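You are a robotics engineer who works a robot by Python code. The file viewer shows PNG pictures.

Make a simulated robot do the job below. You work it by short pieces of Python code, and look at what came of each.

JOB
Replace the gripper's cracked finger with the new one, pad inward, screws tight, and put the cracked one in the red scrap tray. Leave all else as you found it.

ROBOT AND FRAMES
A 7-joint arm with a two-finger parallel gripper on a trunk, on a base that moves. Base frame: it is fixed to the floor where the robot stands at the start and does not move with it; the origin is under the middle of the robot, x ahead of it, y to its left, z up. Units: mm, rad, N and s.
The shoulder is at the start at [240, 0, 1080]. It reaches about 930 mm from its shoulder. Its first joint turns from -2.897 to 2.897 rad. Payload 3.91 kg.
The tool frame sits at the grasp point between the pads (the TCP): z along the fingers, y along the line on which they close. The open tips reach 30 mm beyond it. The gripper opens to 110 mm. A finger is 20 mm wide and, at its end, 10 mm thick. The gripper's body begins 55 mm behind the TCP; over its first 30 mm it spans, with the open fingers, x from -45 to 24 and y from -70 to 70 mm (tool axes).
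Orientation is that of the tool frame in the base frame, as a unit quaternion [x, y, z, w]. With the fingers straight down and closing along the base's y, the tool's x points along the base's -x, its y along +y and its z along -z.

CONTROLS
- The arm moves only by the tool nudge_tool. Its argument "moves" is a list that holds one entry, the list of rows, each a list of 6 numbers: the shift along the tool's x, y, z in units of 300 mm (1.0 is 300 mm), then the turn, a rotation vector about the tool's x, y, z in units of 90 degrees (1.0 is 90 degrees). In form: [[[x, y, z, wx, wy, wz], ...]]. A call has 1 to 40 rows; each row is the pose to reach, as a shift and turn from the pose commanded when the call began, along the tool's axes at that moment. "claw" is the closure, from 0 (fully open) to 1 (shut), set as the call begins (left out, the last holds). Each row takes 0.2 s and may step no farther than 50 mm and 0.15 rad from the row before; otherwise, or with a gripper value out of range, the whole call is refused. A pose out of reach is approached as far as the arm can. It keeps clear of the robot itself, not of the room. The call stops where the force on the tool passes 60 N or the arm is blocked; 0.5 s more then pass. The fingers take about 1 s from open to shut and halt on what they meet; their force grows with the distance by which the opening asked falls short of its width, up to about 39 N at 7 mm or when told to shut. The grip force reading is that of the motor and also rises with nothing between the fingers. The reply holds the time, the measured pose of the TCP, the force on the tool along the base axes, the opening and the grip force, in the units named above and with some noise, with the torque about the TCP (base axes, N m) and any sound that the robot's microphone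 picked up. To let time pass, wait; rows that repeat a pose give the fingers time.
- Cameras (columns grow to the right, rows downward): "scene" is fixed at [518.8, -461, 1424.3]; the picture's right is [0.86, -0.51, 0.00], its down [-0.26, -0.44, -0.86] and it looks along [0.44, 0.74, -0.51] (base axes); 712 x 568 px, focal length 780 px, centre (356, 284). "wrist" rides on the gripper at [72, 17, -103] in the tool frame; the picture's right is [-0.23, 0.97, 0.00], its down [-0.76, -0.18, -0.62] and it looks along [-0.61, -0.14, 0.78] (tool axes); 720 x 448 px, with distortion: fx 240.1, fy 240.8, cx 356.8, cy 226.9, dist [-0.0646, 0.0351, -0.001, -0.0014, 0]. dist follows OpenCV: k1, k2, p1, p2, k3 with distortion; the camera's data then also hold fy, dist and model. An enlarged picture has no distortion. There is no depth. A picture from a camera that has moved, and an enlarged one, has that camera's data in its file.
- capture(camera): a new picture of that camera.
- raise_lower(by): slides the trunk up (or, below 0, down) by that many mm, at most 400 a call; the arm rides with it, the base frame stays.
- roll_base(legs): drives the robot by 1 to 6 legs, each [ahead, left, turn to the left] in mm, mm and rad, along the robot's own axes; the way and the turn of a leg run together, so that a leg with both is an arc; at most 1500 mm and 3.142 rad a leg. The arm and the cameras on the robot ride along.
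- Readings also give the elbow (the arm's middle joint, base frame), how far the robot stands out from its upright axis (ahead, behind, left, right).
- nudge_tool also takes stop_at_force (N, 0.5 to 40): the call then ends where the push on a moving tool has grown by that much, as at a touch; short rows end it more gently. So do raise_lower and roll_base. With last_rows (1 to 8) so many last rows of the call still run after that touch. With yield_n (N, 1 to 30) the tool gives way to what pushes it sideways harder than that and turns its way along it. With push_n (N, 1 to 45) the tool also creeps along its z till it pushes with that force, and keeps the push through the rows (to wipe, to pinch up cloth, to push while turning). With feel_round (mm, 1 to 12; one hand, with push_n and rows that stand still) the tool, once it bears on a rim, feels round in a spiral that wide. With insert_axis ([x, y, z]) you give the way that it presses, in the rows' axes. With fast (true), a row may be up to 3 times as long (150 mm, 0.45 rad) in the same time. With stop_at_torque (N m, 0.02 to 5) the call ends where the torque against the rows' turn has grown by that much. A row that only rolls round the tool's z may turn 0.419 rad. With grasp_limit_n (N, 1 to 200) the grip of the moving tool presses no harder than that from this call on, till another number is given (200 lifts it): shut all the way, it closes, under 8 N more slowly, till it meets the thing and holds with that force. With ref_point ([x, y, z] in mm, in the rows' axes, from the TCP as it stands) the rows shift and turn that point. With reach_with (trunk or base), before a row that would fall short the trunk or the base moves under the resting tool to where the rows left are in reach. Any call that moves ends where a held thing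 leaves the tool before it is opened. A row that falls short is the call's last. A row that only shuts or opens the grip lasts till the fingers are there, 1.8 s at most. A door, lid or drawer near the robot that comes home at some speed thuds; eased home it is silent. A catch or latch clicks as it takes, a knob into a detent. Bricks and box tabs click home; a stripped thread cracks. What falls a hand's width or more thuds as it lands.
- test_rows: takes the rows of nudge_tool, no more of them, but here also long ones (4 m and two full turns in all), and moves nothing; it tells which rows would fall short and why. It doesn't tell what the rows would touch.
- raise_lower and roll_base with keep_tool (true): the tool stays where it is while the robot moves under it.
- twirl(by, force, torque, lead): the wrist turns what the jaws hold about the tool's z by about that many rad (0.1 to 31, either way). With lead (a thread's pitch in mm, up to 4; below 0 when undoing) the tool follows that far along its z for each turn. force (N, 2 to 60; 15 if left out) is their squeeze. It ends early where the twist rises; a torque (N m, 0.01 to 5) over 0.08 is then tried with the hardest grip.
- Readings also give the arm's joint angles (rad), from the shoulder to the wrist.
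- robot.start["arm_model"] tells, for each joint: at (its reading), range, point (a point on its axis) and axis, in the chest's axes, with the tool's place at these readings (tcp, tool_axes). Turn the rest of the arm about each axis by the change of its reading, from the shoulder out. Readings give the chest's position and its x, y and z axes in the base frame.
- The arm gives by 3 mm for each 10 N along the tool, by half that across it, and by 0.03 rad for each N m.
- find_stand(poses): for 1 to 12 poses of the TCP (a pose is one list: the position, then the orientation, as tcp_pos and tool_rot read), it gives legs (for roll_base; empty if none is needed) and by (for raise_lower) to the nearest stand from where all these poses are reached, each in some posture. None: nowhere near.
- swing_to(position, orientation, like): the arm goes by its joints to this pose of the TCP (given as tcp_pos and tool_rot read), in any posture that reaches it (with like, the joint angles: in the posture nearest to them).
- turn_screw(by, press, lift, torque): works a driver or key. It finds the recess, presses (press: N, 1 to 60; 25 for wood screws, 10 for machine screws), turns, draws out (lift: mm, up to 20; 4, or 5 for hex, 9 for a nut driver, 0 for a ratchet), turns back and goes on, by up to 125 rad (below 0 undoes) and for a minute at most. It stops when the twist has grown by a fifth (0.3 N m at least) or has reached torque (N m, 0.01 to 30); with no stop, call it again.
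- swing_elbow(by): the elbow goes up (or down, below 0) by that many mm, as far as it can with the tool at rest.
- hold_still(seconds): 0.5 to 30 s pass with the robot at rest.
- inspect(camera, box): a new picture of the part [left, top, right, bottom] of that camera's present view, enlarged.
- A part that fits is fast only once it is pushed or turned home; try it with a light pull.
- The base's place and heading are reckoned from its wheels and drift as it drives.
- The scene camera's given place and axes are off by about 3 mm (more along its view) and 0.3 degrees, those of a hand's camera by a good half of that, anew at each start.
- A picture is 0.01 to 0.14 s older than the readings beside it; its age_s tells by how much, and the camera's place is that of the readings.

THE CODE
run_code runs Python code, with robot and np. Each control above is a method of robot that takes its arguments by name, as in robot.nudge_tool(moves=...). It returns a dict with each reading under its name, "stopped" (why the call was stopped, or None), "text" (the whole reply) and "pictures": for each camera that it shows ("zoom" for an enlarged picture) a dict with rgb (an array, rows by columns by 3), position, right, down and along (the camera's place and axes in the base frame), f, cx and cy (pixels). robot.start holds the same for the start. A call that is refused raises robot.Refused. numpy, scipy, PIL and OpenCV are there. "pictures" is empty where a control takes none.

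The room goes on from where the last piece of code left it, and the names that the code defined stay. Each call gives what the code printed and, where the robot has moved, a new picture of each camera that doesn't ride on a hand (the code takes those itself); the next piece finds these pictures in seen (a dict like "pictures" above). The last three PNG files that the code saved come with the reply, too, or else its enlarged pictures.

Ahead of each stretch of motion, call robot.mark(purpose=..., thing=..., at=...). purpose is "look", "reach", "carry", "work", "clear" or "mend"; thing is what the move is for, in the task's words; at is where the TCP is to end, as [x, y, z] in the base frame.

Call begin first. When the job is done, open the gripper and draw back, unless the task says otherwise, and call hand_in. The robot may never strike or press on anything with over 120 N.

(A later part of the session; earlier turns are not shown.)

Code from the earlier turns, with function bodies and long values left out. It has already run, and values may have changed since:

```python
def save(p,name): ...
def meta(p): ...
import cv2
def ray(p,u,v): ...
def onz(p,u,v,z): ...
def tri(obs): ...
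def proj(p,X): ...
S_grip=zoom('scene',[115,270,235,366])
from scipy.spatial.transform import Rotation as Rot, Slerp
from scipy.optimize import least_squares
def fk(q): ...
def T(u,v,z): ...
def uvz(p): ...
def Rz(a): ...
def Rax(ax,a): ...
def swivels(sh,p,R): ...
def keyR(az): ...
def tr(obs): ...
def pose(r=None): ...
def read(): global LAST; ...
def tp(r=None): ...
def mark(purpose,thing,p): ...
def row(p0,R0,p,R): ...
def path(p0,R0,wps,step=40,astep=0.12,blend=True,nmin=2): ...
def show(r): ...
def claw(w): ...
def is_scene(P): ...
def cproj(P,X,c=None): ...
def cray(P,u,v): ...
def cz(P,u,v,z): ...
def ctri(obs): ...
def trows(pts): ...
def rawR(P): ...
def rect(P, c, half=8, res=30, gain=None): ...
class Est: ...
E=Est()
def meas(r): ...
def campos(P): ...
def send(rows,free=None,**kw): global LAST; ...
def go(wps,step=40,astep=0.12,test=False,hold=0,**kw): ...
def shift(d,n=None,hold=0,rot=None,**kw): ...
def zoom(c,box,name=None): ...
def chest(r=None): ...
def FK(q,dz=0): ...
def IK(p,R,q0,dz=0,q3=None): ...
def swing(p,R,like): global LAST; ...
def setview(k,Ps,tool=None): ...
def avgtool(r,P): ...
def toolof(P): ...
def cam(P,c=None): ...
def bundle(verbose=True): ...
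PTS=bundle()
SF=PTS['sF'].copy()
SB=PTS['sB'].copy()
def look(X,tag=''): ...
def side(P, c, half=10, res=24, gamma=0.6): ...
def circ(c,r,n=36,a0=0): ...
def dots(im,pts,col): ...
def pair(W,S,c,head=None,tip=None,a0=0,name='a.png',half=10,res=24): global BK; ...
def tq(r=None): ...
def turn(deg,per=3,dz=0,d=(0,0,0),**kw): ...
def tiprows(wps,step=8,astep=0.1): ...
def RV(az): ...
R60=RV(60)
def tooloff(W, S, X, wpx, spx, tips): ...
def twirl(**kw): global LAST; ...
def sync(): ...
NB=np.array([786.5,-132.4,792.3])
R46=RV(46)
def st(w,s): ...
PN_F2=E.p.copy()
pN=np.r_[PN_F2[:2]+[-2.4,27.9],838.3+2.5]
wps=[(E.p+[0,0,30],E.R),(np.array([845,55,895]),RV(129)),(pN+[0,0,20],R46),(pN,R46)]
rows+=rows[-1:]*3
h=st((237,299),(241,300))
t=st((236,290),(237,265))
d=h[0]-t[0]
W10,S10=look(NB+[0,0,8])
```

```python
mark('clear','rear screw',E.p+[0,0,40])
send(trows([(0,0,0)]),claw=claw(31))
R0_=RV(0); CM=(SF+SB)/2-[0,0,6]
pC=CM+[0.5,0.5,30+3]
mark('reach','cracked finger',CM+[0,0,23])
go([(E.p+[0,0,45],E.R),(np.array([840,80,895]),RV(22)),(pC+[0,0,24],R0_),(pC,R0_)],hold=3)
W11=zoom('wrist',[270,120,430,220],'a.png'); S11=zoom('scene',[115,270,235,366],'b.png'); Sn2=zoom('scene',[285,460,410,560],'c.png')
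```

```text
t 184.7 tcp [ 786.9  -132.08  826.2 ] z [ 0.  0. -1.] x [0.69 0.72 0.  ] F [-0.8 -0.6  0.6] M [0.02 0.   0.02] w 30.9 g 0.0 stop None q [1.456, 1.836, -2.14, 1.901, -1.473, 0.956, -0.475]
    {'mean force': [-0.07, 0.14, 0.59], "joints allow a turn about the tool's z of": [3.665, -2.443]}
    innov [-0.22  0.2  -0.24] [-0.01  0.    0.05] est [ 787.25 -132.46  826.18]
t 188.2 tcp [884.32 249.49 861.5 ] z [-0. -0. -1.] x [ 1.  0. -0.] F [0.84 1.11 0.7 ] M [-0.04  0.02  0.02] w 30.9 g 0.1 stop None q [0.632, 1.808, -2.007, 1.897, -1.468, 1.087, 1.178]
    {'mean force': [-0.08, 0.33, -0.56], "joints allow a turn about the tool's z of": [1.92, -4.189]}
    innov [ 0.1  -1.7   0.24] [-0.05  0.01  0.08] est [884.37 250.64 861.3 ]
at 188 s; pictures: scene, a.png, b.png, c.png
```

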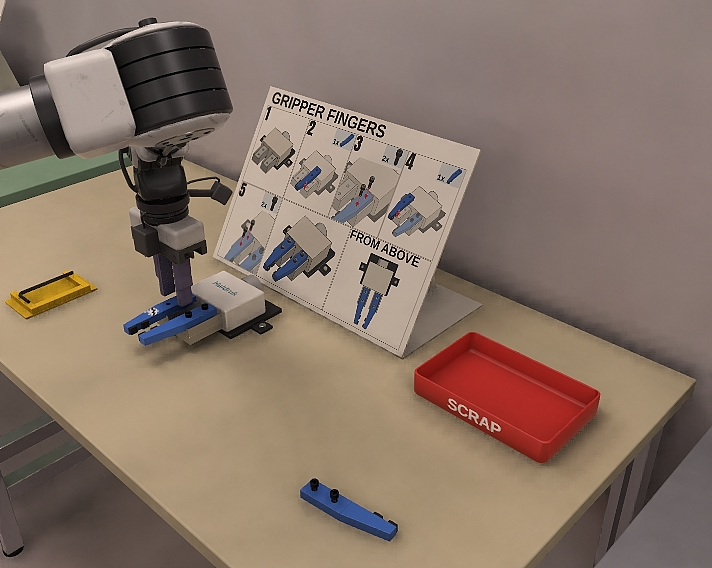

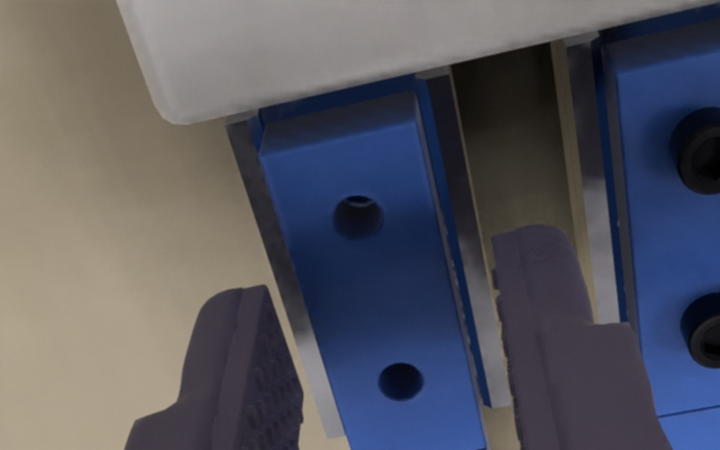

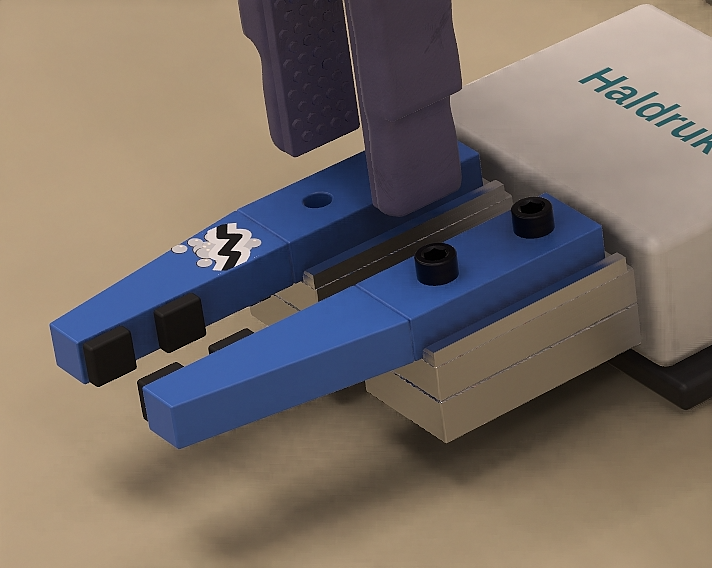

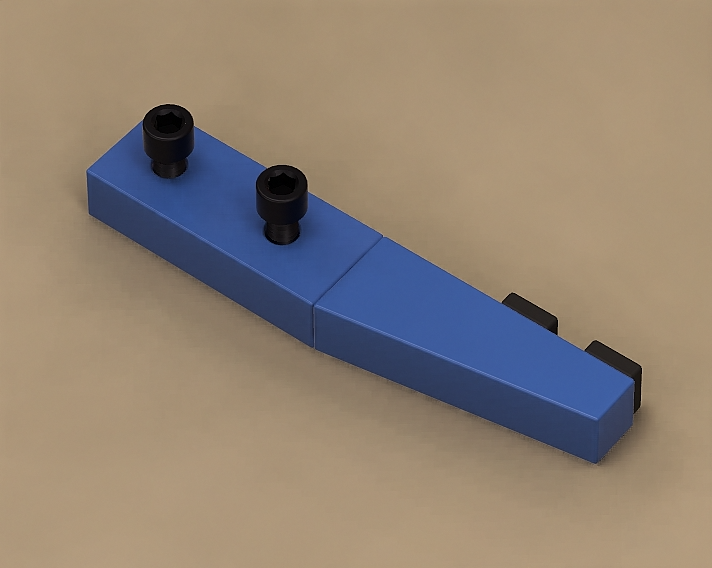

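```python
def toolerr(wobs,sobs,W):
    p,R=W['tool']
    def f(d):
        o=[(cproj(P,np.array(X)-d)[0]-uv)/P['f']*150 for P,X,uv in wobs]+[(cproj(P,p+d+R@np.array(t))[0]-uv)/P['f']*1100 for P,t,uv in sobs]
        return np.concatenate(o)
    s_=least_squares(f,np.zeros(3)); print('tool error',s_.x,'res',s_.fun); return s_.x
print(cproj(S11,SF-[0,0,6]),cproj(S11,PTS['oF']))
e=toolerr([(W11,SB-[0,0,6],(358,217)),(W11,SF-[0,0,6],(401,382))],[(S11,(-9.5,-16.3,30),(295,156)),(S11,(9.5,-16.3,30),(360,127))],W11)
W11['tool']=(E.p+e,E.R)
print('lip',ctri([(W11,512,405),(S11,313,277)]),ctri([(W11,490,407),(S11,303,272)]))
d=CM-(E.p+e); print(d)
```

```text
[[319.56 200.22]] [[434.77 254.07]]
tool error [-0.98 -1.86  1.39] res [ 0.09  0.09  0.01 -0.28  0.14  0.12  0.03 -0.02]
lip (array([855.56, 234.57, 820.02]), array([0.02, 0.02])) (array([855.56, 238.39, 819.64]), array([0.21, 0.21]))
[  0.46   1.64 -34.43]
at 188 s; pictures: none, as the robot has not moved
```

```python
send([row(E.p,E.R,E.p+x,E.R) for x in ([0.3,1.0,-2],[0.3,1.2,-6],[0.3,1.2,-9.5],[0.3,1.2,-10.8])],stop_at_force=4)
send(trows([(0,0,0)]),claw=1.0)
PCR=(E.p.copy(),E.R.copy())
W12=zoom('wrist',[270,120,430,220],'a.png'); S12=zoom('scene',[115,270,235,366],'b.png')
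for uv in [(48,203),(232,80),(648,277),(470,440)]: pass
St=zoom('scene',[400,310,620,480])
for uv in [(46,278),(465,507),(636,348)]: print('foot',cz(St,*uv,780.3))
for uv in [(48,203),(232,80),(648,277),(470,440)]: print('rim',cz(St,*uv,812))
print('floor',cz(St,225,145,783))
```

```text
t 189.3 tcp [884.46 250.7  850.6 ] z [-0. -0. -1.] x [ 1.  0. -0.] F [-0.17 -0.58 -0.3 ] M [-0.    0.02 -0.05] w 30.9 g 0.1 stop None q [0.62, 1.792, -2.025, 1.887, -1.484, 1.077, 1.183]
    {"joints allow a turn about the tool's z of": [1.92, -4.189]}
    innov [-0.02 -1.11 -0.  ] [-0.12  0.01  0.14] est [884.66 251.68 850.5 ]
t 190.1 tcp [884.43 250.6  850.6 ] z [ 0.  0. -1.] x [ 1. -0.  0.] F [-0.11  0.34 -0.3 ] M [-0.02  0.02  0.01] w 21.1 g 39.0 stop None q [0.62, 1.792, -2.025, 1.887, -1.485, 1.077, 1.19]
    {'mean force': [-0.1, -0.01, -0.1], "joints allow a turn about the tool's z of": [1.92, -4.189]}
    innov [ 0.05 -1.35  0.02] [-0.04 -0.01 -0.26] est [884.67 251.51 850.5 ]
foot [1000.73  -97.78  780.3 ]
foot [1002.74 -290.49  780.3 ]
foot [1124.17 -292.77  780.3 ]
rim [1006.59  -92.42  812.  ]
rim [1128.1   -94.79  812.  ]
rim [1127.7  -290.41  812.  ]
rim [1001.46 -288.79  812.  ]
floor [1121.56  -98.52  783.  ]
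at 190 s; pictures: scene, a.png, b.png
```

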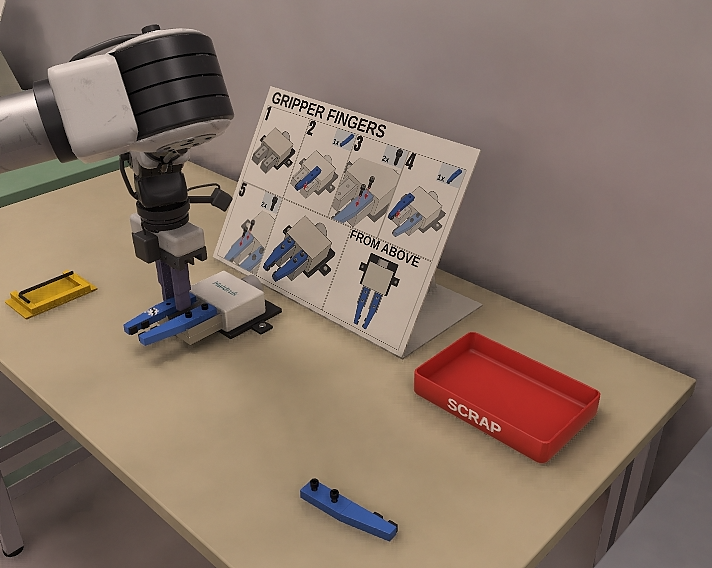

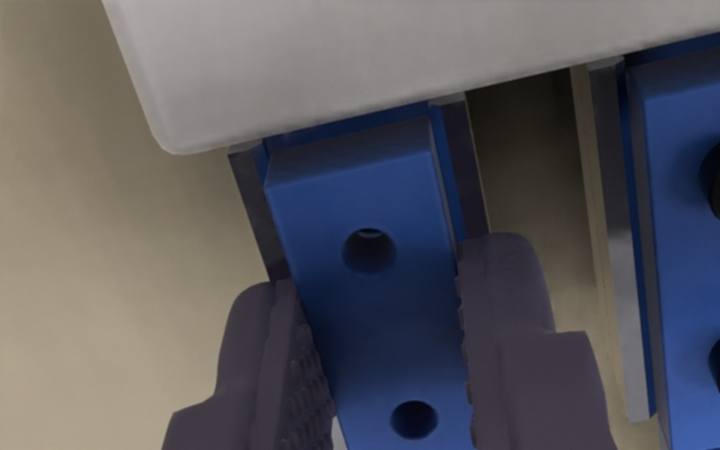

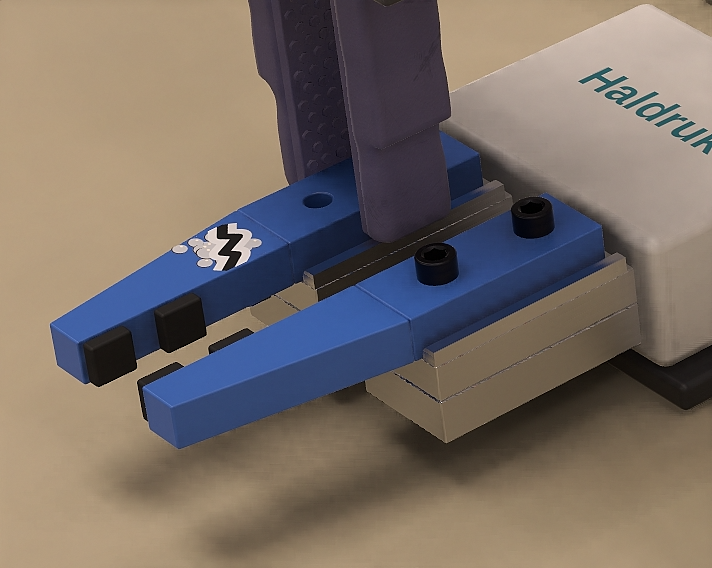

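```python
pT=np.array([1048,-160,783+35.5+7]); R90=RV(88)
wps=[(E.p+[0,0,40],E.R),(np.array([945,20,895]),RV(45)),(pT+[0,0,50],R90),(pT,R90)]
rows=[row(E.p,E.R,E.p+[0,0,z],E.R) for z in (4,)]+[row(E.p,E.R,p,R) for p,R in path(E.p+[0,0,4],E.R,wps,40,.14)]
t=robot.test_rows(moves=[rows])['text']; print(t)
if t.startswith('every'):
    mark('carry','cracked finger',pT-[0,0,7]); send(rows)
    zoom('scene',[400,310,620,480],'a.png'); save(robot.capture(camera='wrist')['pictures']['wrist'],'b.png')
```

```text
every row is in reach
t 193.7 tcp [1047.62 -162.64  826.7 ] z [ 0.  0. -1.] x [0.04 1.   0.  ] F [ 0.16 -0.15 -0.7 ] M [ 0.06  0.01 -0.03] w 21.1 g 39.1 stop None q [0.761, 1.482, -1.897, 0.618, -1.349, 1.311, -1.698]
    {"joints allow a turn about the tool's z of": [4.712, -1.222]}
    innov [-0.6  -2.93  1.4 ] [ 0.16 -0.01 -0.05] est [1047.93 -160.37  825.67]
at 194 s; pictures: scene, a.png, b.png
```

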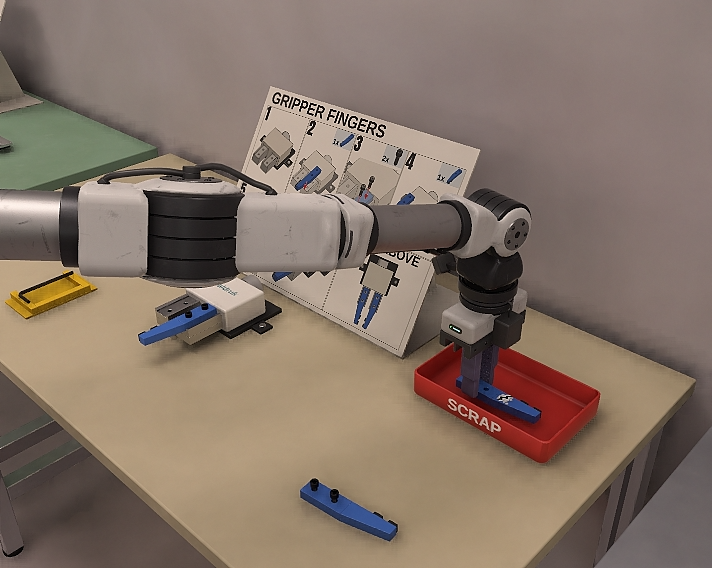

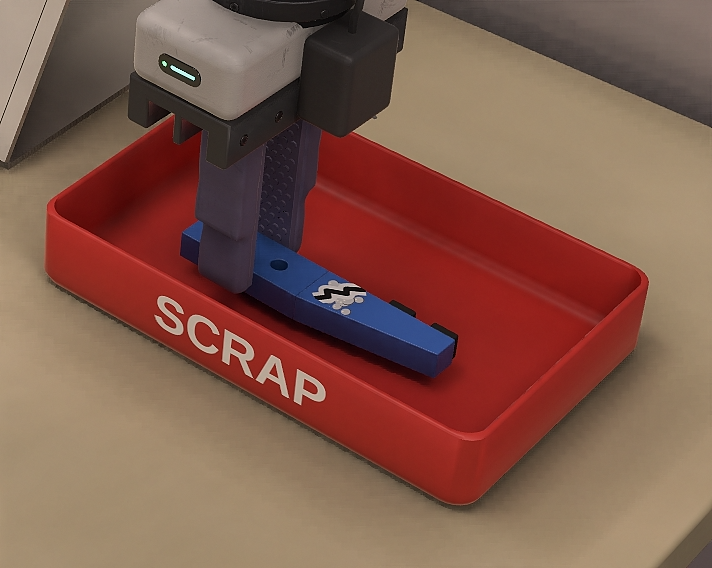

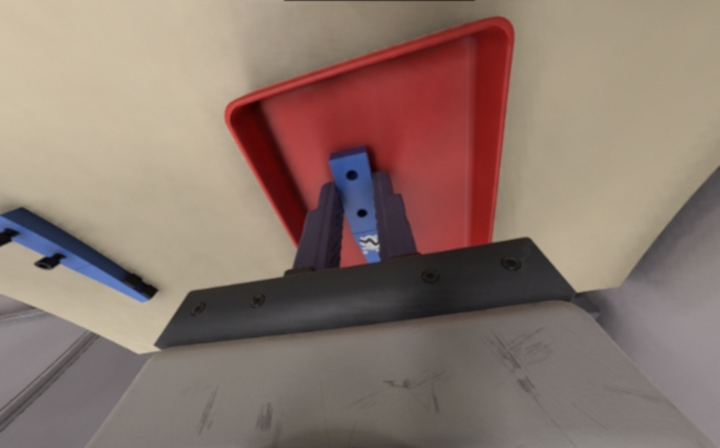

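```python
send([row(E.p,E.R,E.p+[0,0,-z],E.R) for z in (3,5.5,7,8,9,10,11)],stop_at_force=2.5)
mark('clear','cracked finger',E.p+[0,0,55])
send(trows([(0,0,0)]),claw=claw(32))
a,b,c=[cz(Sn2,*uv,791.8) for uv in [(86,170),(313,305),(383,236)]]
ax=(a-b)/np.linalg.norm(a-b); azN=np.degrees(np.arctan2(ax[1],ax[0])); NM=(b+c)/2+ax*(np.linalg.norm(a-b)-26); print(a,b,c,azN,NM,np.linalg.norm(a-b))
Sj=zoom('scene',[140,280,220,344],'a.png'); zoom('scene',[400,310,620,480],'b.png');
```

```text
t 195.1 tcp [1046.56 -160.56  820.  ] z [ 0.  0. -1.] x [0.04 1.   0.  ] F [0.5  0.27 0.1 ] M [-0.07  0.   -0.01] w 21.1 g 38.8 stop stopped in row 5: the force on the tool changed by as much as was asked; the commanded pose now lies on the row's line, as far along as the tool got q [0.759, 1.471, -1.902, 0.618, -1.354, 1.3, -1.695]
    {"joints allow a turn about the tool's z of": [4.712, -1.222], 'stopped in row 5': "the force on the tool changed by as much as was asked; the commanded pose now lies on the row's line, as far along as the tool got"}
    innov [-1.47 -0.59  4.53] [ 0.13 -0.02 -0.08] est [1046.46 -160.95  819.21]
t 196.0 tcp [1047.71 -162.35  819.5 ] z [ 0.  0. -1.] x [0.04 1.   0.  ] F [ 1.15 -0.33 -1.  ] M [-0.02 -0.01 -0.01] w 32.0 g 0.0 stop None q [0.754, 1.47, -1.901, 0.607, -1.353, 1.3, -1.7]
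    {'mean force': [-0.03, 0.19, -0.29], "joints allow a turn about the tool's z of": [4.712, -1.222]}
    innov [ 1.02 -1.08  0.3 ] [-0.    0.   -0.01] est [1046.96 -161.49  819.36]
[ 773.45 -121.86  791.8 ] [ 778.89 -177.6   791.8 ] [ 800.29 -175.4   791.8 ] 95.57344129406486 [ 786.67 -146.63  791.8 ] 56.012719546827995
at 196 s; pictures: scene, a.png, b.png
```

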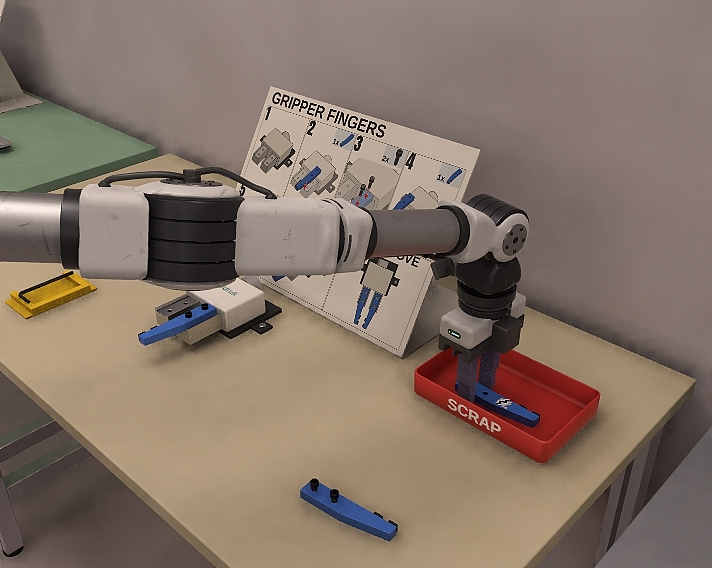

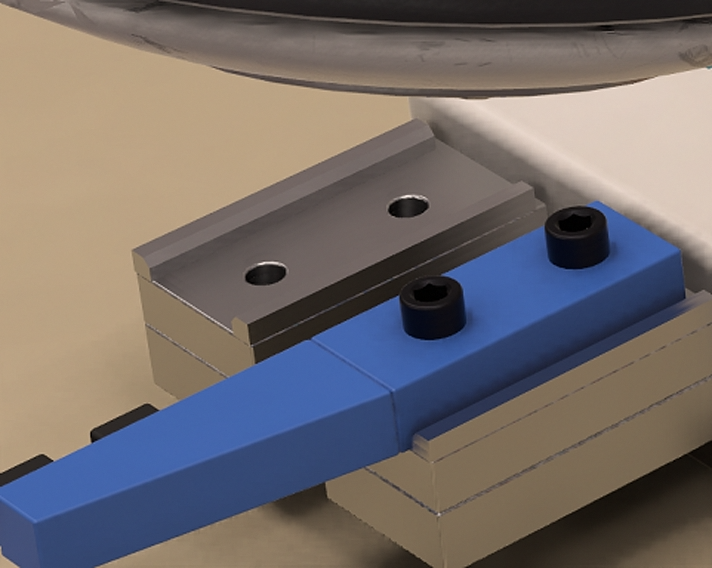

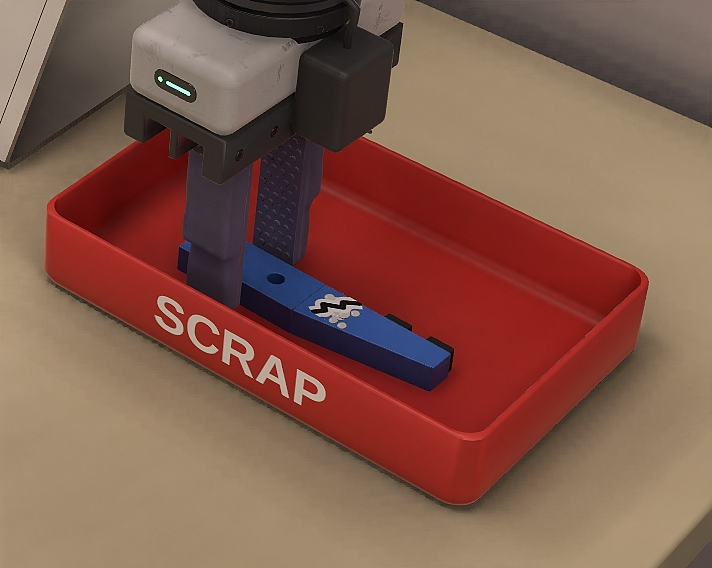

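```python
RN=RV(azN); pN=NM+[0.5,0.5,30+5]
mark('reach','new finger',NM+[0,0,23.5])
go([(E.p+[0,0,55],E.R),(pN+[20,0,42],RN),(pN+[0,0,18],RN),(pN,RN)],hold=3)
W13=zoom('wrist',[270,120,430,220],'a.png'); S13=zoom('scene',[275,450,400,550],'b.png')
print(cz(Sj,265,273,816.2),cz(Sj,408,206,816.2))
```

```text
t 198.9 tcp [ 789.11 -145.95  827.4 ] z [-0.  0. -1.] x [-0.09  1.    0.  ] F [-0.81 -0.28  0.9 ] M [-0.01 -0.01 -0.01] w 32.0 g 0.1 stop None q [1.529, 1.709, -2.021, 1.862, -1.56, 1.1, -1.368]
    {'mean force': [0.09, -0.47, -0.28], "joints allow a turn about the tool's z of": [4.363, -1.571]}
    innov [ 2.1  -0.29 -0.4 ] [ 0.24  0.02 -0.31] est [ 787.87 -146.23  826.67]
[870.03 250.96 816.2 ] [898.17 250.73 816.2 ]
at 199 s; pictures: scene, a.png, b.png
```

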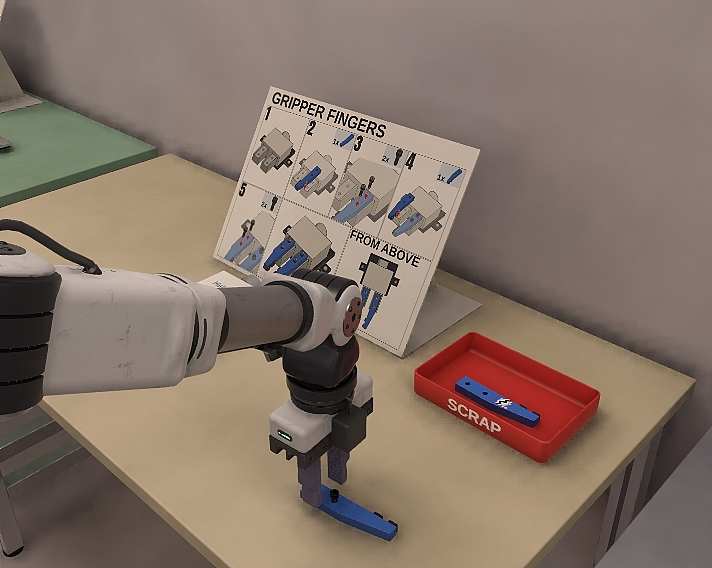

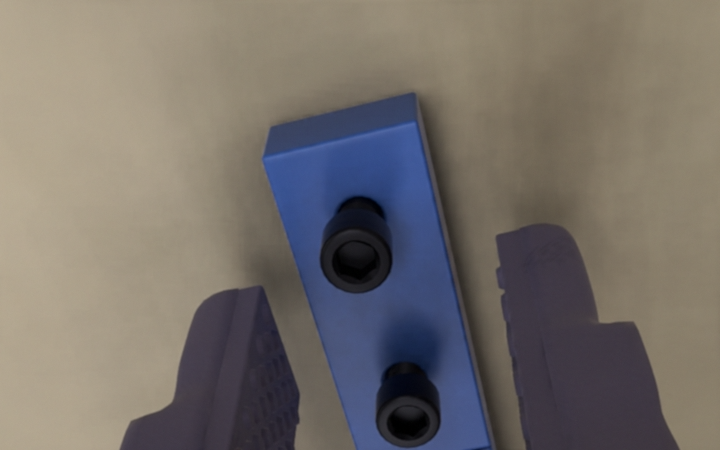

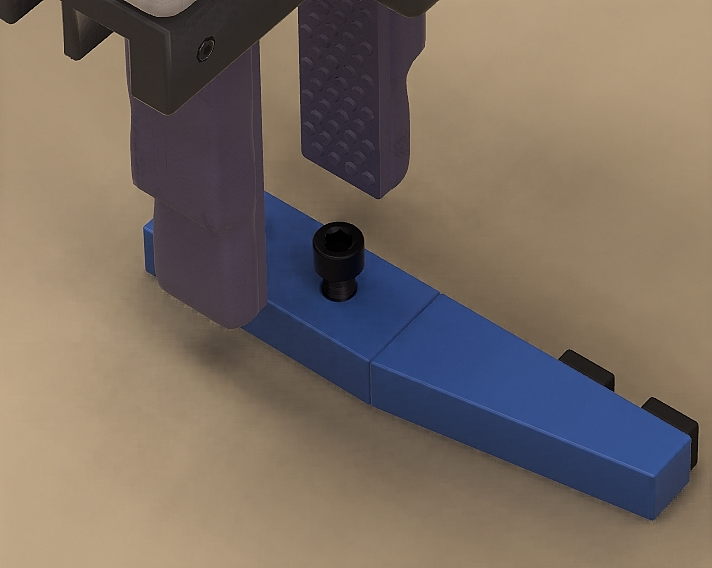

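```python
a2=a+(c-b)
e=toolerr([(W13,a,(263,158)),(W13,a2,(417,121))],[(S13,(9.5,16.8,30),(302,155)),(S13,(-9.5,16.8,30),(379,199))],W13)
d=NM-(E.p+e); print(d); dz=d[2]+23.5
send([row(E.p,E.R,E.p+x,E.R) for x in ([d[0]*.6,d[1]*.6,-2],[d[0]*.7,d[1]*.7,-6],[d[0]*.7,d[1]*.7,dz+1.3],[d[0]*.7,d[1]*.7,dz])],stop_at_force=4)
send(trows([(0,0,0)]),claw=1.0)
W14=zoom('wrist',[270,120,430,220],'a.png'); S14=zoom('scene',[275,450,400,550],'b.png')
```

```text
tool error [0.35 0.24 0.68] res [-0.16 -0.11 -0.16 -0.07 -0.05  0.07 -0.25 -0.01]
[ -1.55  -0.64 -35.55]
t 200.0 tcp [ 787.97 -145.93  814.6 ] z [-0.  0. -1.] x [-0.09  1.    0.  ] F [-0.74  0.32 -0.4 ] M [0.01 0.02 0.05] w 32.0 g 0.0 stop None q [1.525, 1.691, -2.04, 1.855, -1.58, 1.086, -1.367]
    {"joints allow a turn about the tool's z of": [4.363, -1.571]}
    innov [ 1.    0.46 -0.85] [ 0.15  0.02 -0.22] est [ 787.04 -146.56  814.4 ]
t 200.8 tcp [ 788.45 -146.8   814.7 ] z [ 0.  0. -1.] x [-0.1   0.99  0.  ] F [ 0.53 -0.68  0.2 ] M [ 0.04 -0.    0.02] w 21.0 g 38.9 stop None q [1.525, 1.689, -2.042, 1.854, -1.58, 1.086, -1.375]
    {'mean force': [0.03, 0.18, -0.23], "joints allow a turn about the tool's z of": [4.363, -1.571]}
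    innov [ 0.73  0.62 -1.06] [ 0.04 -0.06  0.38] est [ 787.18 -146.44  814.19]
at 201 s; pictures: scene, a.png, b.png
```

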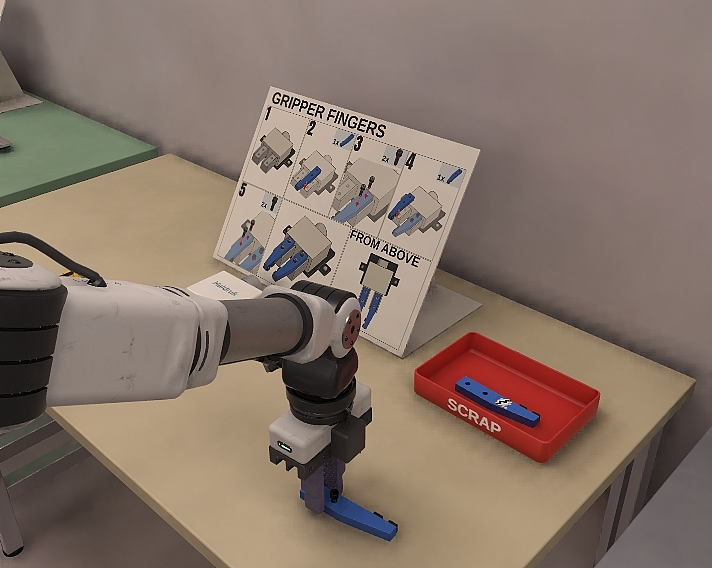

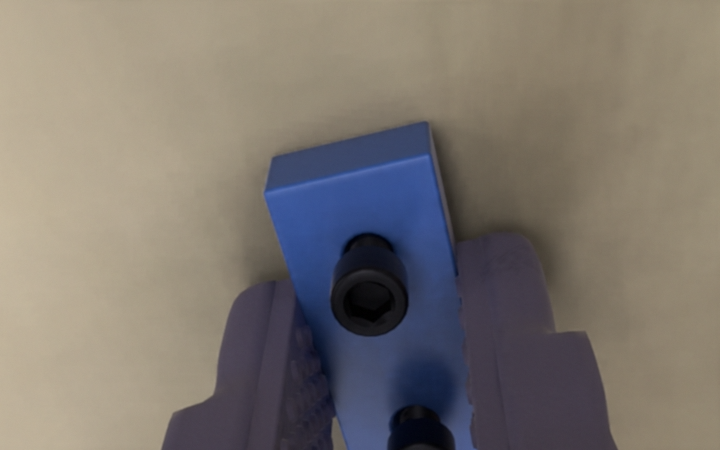

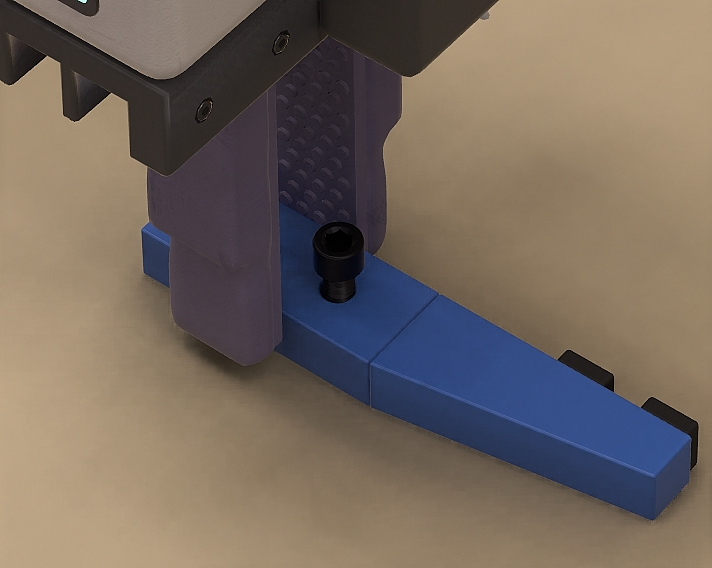

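```python
pJ=PCR[0]+[0.4,0,10]
wps=[(E.p+[0,0,45],E.R),(np.array([835,50,892]),RV(48)),(pJ+[0,-10,28],PCR[1]),(pJ+[0,0,14],PCR[1]),(pJ,PCR[1])]
mark('carry','new finger',PCR[0])
rows=[row(E.p,E.R,E.p+[0,0,z],E.R) for z in (2,6)]+[row(E.p,E.R,p,R) for p,R in path(E.p+[0,0,6],E.R,wps,34,.14)]; rows+=rows[-1:]*3
send(rows)
W15=zoom('wrist',[270,120,430,220],'a.png'); S15=zoom('scene',[115,270,235,366],'b.png')
```

```text
t 205.1 tcp [885.22 252.25 859.5 ] z [ 0. -0. -1.] x [1. 0. 0.] F [-0.06 -0.19 -0.8 ] M [ 0.01 -0.05  0.03] w 21.0 g 39.1 stop None q [0.661, 1.707, -1.932, 1.892, -1.557, 1.19, 1.196]
    {'mean force': [0.08, -0.06, -0.96], "joints allow a turn about the tool's z of": [1.745, -4.189]}
    innov [-0.24  0.87 -0.97] [-0.15 -0.12  0.17] est [885.03 251.66 860.34]
at 205 s; pictures: scene, a.png, b.png
```

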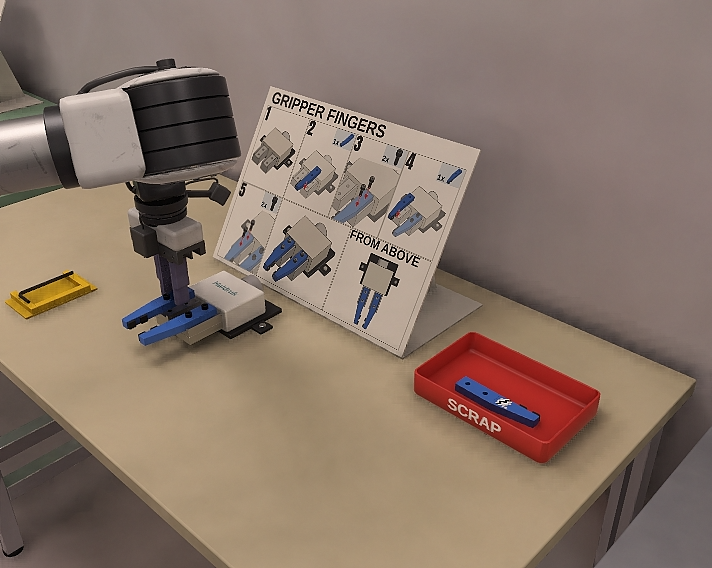

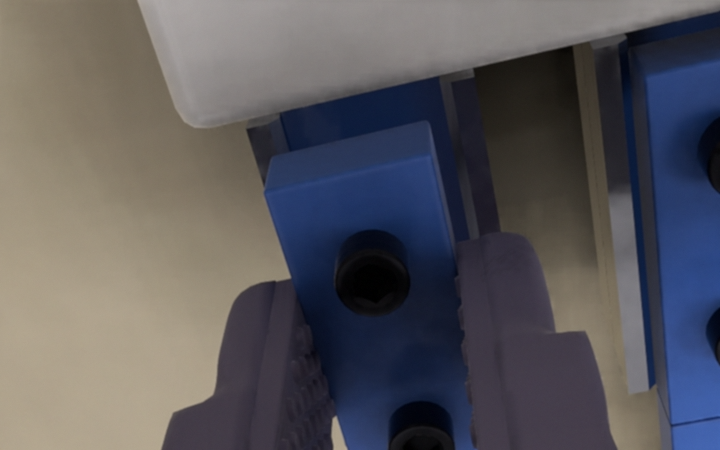

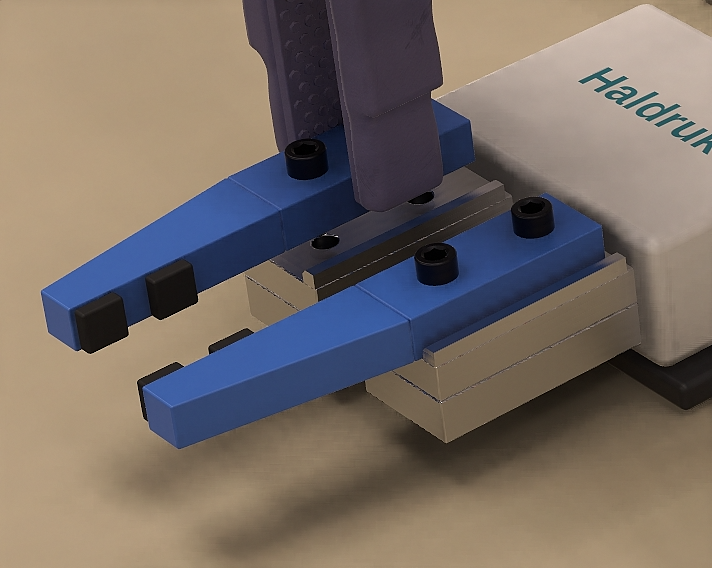

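```python
def feat(P):
    if '_f' not in P:
        im=np.log(np.asarray(P['rgb']).astype(np.float32)+12); im=cv2.GaussianBlur(im,(0,0),1.2)
        g=np.sqrt((cv2.Sobel(im,cv2.CV_32F,1,0)**2+cv2.Sobel(im,cv2.CV_32F,0,1)**2).sum(2)); P['_f']=np.sqrt(g)
    return P['_f']
def match(Pa,a,Pb,b,h=14,s=6):
    a=np.round(a).astype(int);b=np.round(b).astype(int)
    t=feat(Pa)[a[1]-h:a[1]+h+1,a[0]-h:a[0]+h+1]; w=feat(Pb)[b[1]-h-s:b[1]+h+s+1,b[0]-h-s:b[0]+h+s+1]
    m=cv2.matchTemplate(w,t,cv2.TM_CCOEFF_NORMED); y,x=np.unravel_index(m.argmax(),m.shape); y=np.clip(y,1,2*s-1);x=np.clip(x,1,2*s-1)
    sub=lambda l,c,r:0.5*(l-r)/(l-2*c+r)
    return b+np.array([x-s+sub(*m[y,x-1:x+2]),y-s+sub(*m[y-1:y+2,x])]),m.max()
SFE=[((51,321),828.2),((78,346),828.2),((122,326),828),((190,294),828),((480,153),828.2),((292,243),828.2)]
WST=[((170,151),826),((465,93),820),((621,57),820),((631,420),820),((583,65),816)]
WFI=[((265,189),828.2),((430,152),828.2)]
def fingeroff(W,S,g):
    g=np.array(g,float)
    j=np.mean([match(S_grip,a,S,a)[0]-a for a in [(435,254),(532,207),(173,412)]],0)
    so=[]
    for a,z in SFE:
        X=cz(S_grip,*a,z); b,q=match(S_grip,a,S,cproj(S_grip,X+g)[0],10); so.append((X,b-j,q))
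    old=np.mean([match(S_grip,a,S12,a,10)[0]-a for a,z in SFE],0)
    ih=np.mean([cz(W12,*match(W12,a,W,a)[0],z)-cz(W12,*a,z) for a,z in WFI],0)
    wo=[]
    for a,z in WST:
        X=cz(W12,*a,z); b,q=match(W12,a,W,cproj(W12,X-g+ih)[0],14,12); wo.append((X,b,q))
    def f(x):
        R=Rot.from_rotvec(np.radians(x[3:])).as_matrix()
        o=[(cproj(S_grip,CM+R@(X-CM)+x[:3])[0]-b)/4.2 for X,b,q in so]+[(cproj(W12,CM+R.T@(X-CM-x[:3])+ih)[0]-b)/7.5 for X,b,q in wo]+[x[3:]*[1,.2,.1]]
        return np.concatenate(o)
    s_=least_squares(f,np.r_[g,0,0,0],loss='soft_l1',f_scale=0.15); print('jit',j,'old shift px',old,'inhand',ih,'q',np.array([q for *_,q in so+wo]),'\nres',s_.fun,'\noffset',s_.x); return s_.x
x=fingeroff(W15,S15,[0,1.3,8.5])
```

```text
jit [0.04 0.08] old shift px [-0.39  0.35] inhand [-0.62  0.09  0.  ] q [0.99 0.98 0.99 0.99 0.53 0.96 0.96 0.94 0.96 0.94 0.94] 
res [-0.04 -0.05 -0.1  -0.   -0.08  0.08  0.03  0.03  0.18  0.04  0.07  0.02
  0.2  -0.11  0.13  0.   -0.11  0.08 -0.1  -0.24 -0.01  0.15 -0.02 -0.01
  0.03] 
offset [-0.4   1.62  8.82 -0.02 -0.06  0.33]
at 205 s; pictures: none, as the robot has not moved
```

```python
shift([0.35,-1.5,-3],n=2,hold=2,rot=np.radians([0,0,-0.25]))
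W15=zoom('wrist',[270,120,430,220]); S15=zoom('scene',[115,270,235,366],'b.png'); x=fingeroff(W15,S15,[0,0,5.8])
```

```text
t 206.0 tcp [883.95 250.01 856.7 ] z [ 0. -0. -1.] x [ 1.   -0.01  0.  ] F [ 0.98  0.13 -0.4 ] M [ 0.01 -0.02 -0.02] w 21.0 g 38.6 stop None q [0.663, 1.703, -1.937, 1.892, -1.562, 1.185, 1.203]
    {'mean force': [-0.2, 0.32, -0.83], "joints allow a turn about the tool's z of": [1.745, -4.189]}
    innov [-0.53  0.36 -1.37] [-0.25 -0.22 -0.1 ] est [885.31 250.21 857.15]
jit [0.01 0.08] old shift px [-0.39  0.35] inhand [-0.66  0.08  0.  ] q [0.99 0.99 0.99 0.99 0.51 0.96 0.97 0.98 0.97 0.91 0.96] 
res [-0.07 -0.03 -0.07 -0.03 -0.06  0.04 -0.    0.05  0.08  0.    0.02  0.07
  0.19 -0.16  0.08  0.05 -0.06  0.16 -0.13 -0.2  -0.05  0.2  -0.02 -0.
 -0.  ] 
offset [-0.35 -0.19  5.55 -0.02 -0.01 -0.  ]
at 206 s; pictures: scene, b.png
```

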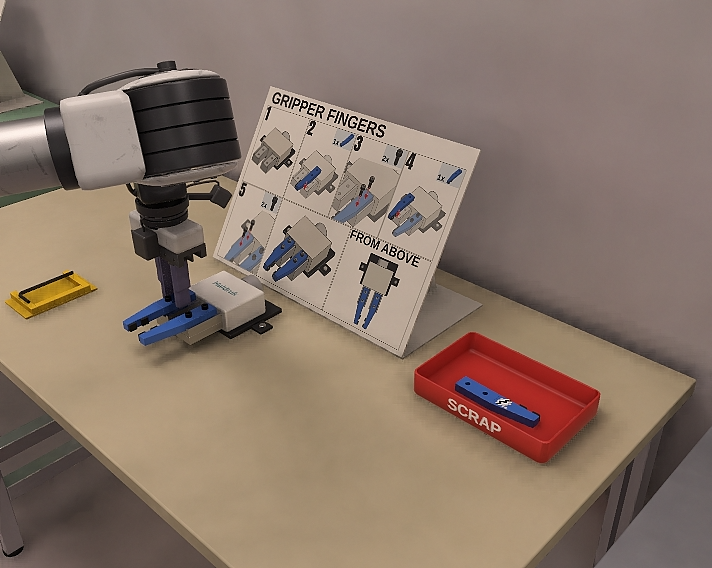

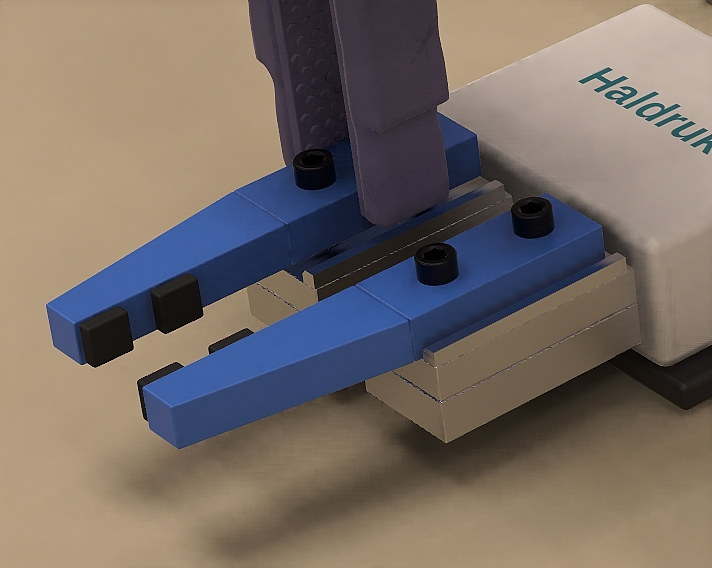

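```python
send([row(E.p,E.R,E.p+[0.25,0.15,-z],E.R) for z in (0.5,1.5,2.7,3.9,4.8,5.4,5.8)],stop_at_force=4)
W15=zoom('wrist',[270,120,430,220],'a.png'); S15=zoom('scene',[115,270,235,366],'b.png'); x=fingeroff(W15,S15,[0,0,0])
```

```text
t 207.8 tcp [884.69 250.42 850.6 ] z [ 0. -0. -1.] x [ 1.   -0.01  0.  ] F [-0.72 -0.31  0.2 ] M [0.01 0.03 0.01] w 21.0 g 39.1 stop None q [0.66, 1.695, -1.946, 1.887, -1.571, 1.178, 1.204]
    {"joints allow a turn about the tool's z of": [1.745, -4.189]}
    innov [-0.56 -0.1  -0.76] [-0.17 -0.15 -0.03] est [885.48 250.35 851.25]
jit [-0.01  0.07] old shift px [-0.39  0.35] inhand [-0.57  0.18  0.  ] q [0.99 0.99 0.99 0.99 0.9  0.95 0.97 0.96 0.98 0.92 0.97] 
res [-0.07 -0.02 -0.08 -0.01 -0.04  0.05  0.11 -0.01  0.06  0.   -0.08  0.09
  0.26 -0.06  0.03  0.03 -0.05  0.11 -0.12 -0.16 -0.03  0.09 -0.01 -0.04
 -0.  ] 
offset [-0.11  0.04  0.01 -0.01 -0.2  -0.03]
at 208 s; pictures: scene, a.png, b.png
```

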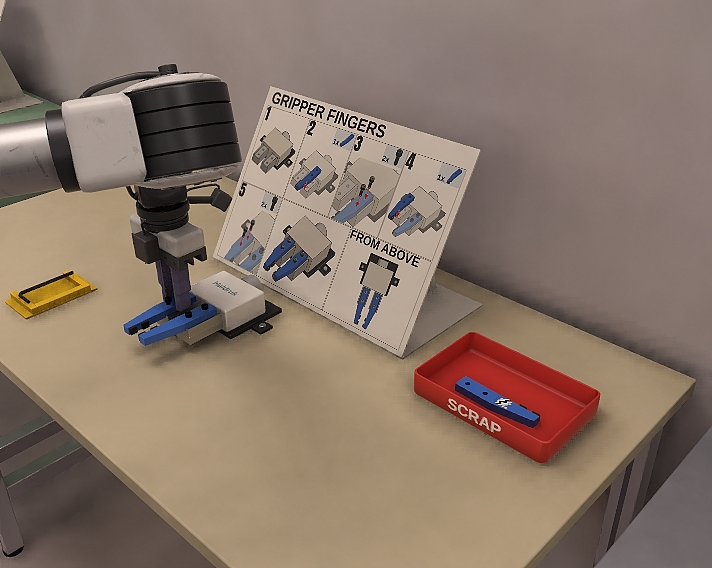

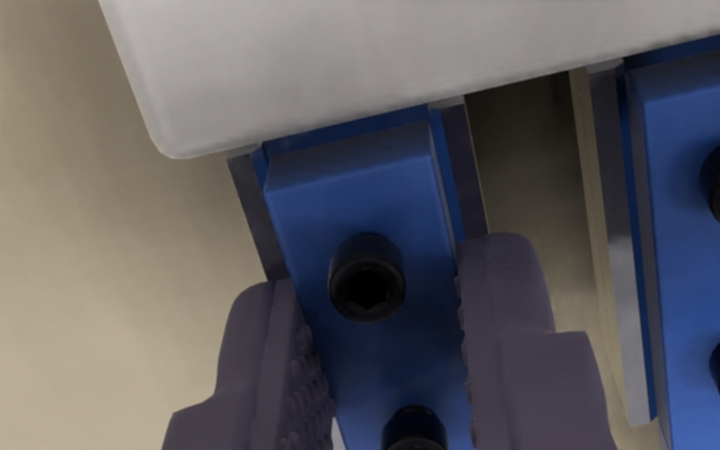

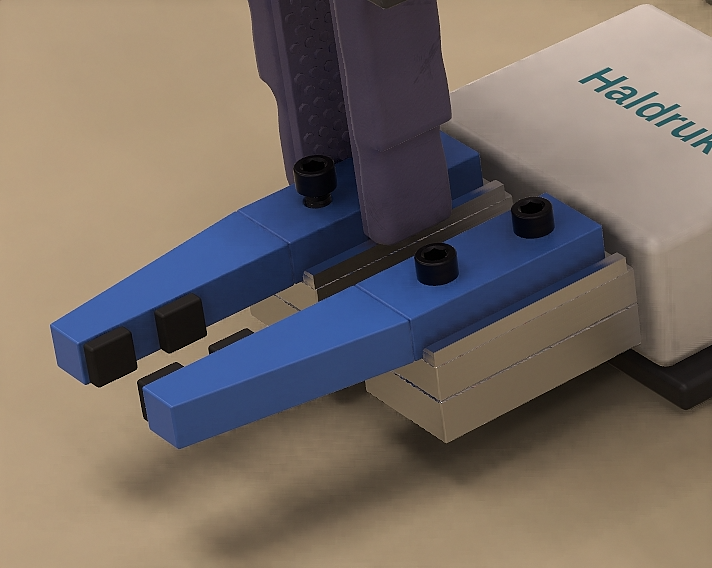

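```python
mark('clear','new finger',E.p+[0,0,22])
send(trows([(0,0,0)]),claw=claw(27))
ERR=np.array([CM[0]-0.11+0.57,CM[1]-0.1,CM[2]+23.5])-E.p; print(ERR)
HB=SB+[0,0,4]; pS=HB+[0,0,30+3]-ERR
mark('reach','rear screw',HB+[0,0,25])
go([(E.p+[0,0,21],E.R),(pS,R60)],step=14,astep=0.14,hold=2)
W9,S9=look(HB+[0,0,2]); pair(W9,S9,HB+[0,0,2],head=HB,half=20,res=12); save(S9,'b.png')
```

```text
t 208.6 tcp [885.73 250.75 848.7 ] z [ 0. -0. -1.] x [ 1.   -0.01  0.  ] F [ 0.12  0.07 -0.2 ] M [-0.01  0.02  0.  ] w 32.1 g 19.1 stop None q [0.66, 1.693, -1.948, 1.885, -1.573, 1.178, 1.203]
    {'mean force': [0.11, 0.22, 0.05], "joints allow a turn about the tool's z of": [1.745, -4.189]}
    innov [ 0.04 -0.16 -2.56] [-0.1  -0.1  -0.04] est [885.49 250.33 850.93]
[-1.18 -0.    0.83]
t 209.9 tcp [887.86 251.27 872.  ] z [-0. -0. -1.] x [ 0.98  0.22 -0.  ] F [ 0.34 -0.62  1.1 ] M [0.02 0.02 0.  ] w 25.8 g 0.0 stop stopped in row 5: the held thing left the tool; the commanded pose is now the measured one q [0.665, 1.717, -1.911, 1.881, -1.525, 1.21, 0.953]
    {"joints allow a turn about the tool's z of": [2.269, -3.84], 'stopped in row 5': 'the held thing left the tool; the commanded pose is now the measured one'}
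    innov [-11.36   0.48   1.6 ] [ -0.27   0.11 -47.24] est [887.59 250.81 872.09]
at 210 s; pictures: scene, a.png, b.png
```

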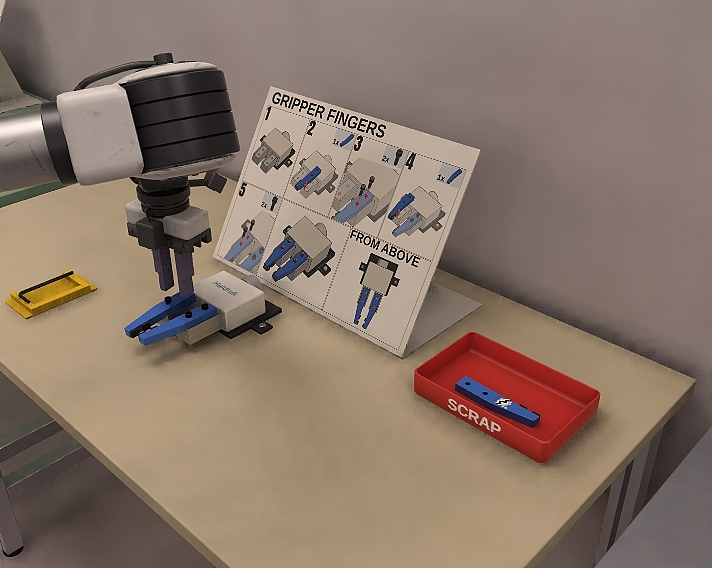

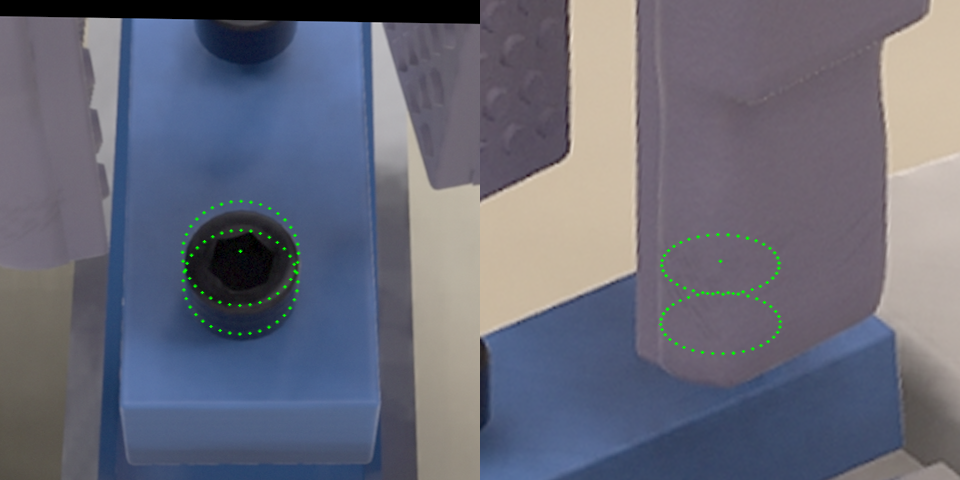

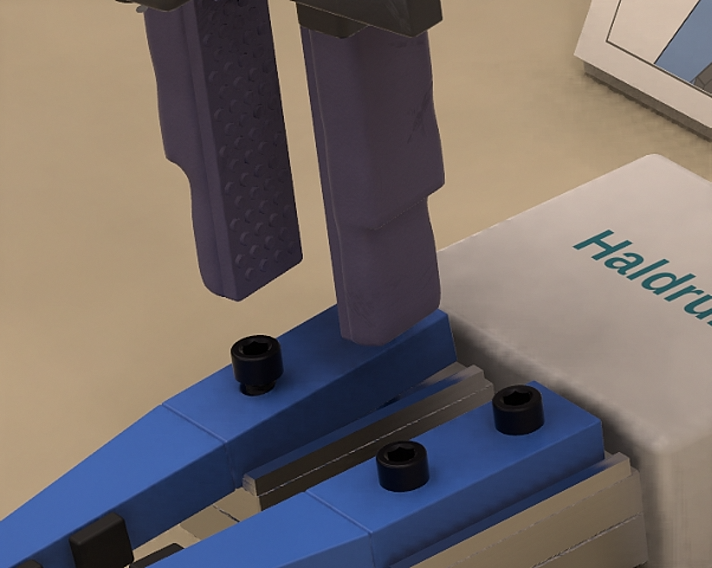

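```python
W16=zoom('wrist',[270,100,430,200],'a.png'); S16=zoom('scene',[115,270,235,366],'b.png'); zoom('scene',[150,280,212,330],'c.png');
```

```text
at 210 s; pictures: a.png, b.png, c.png
```

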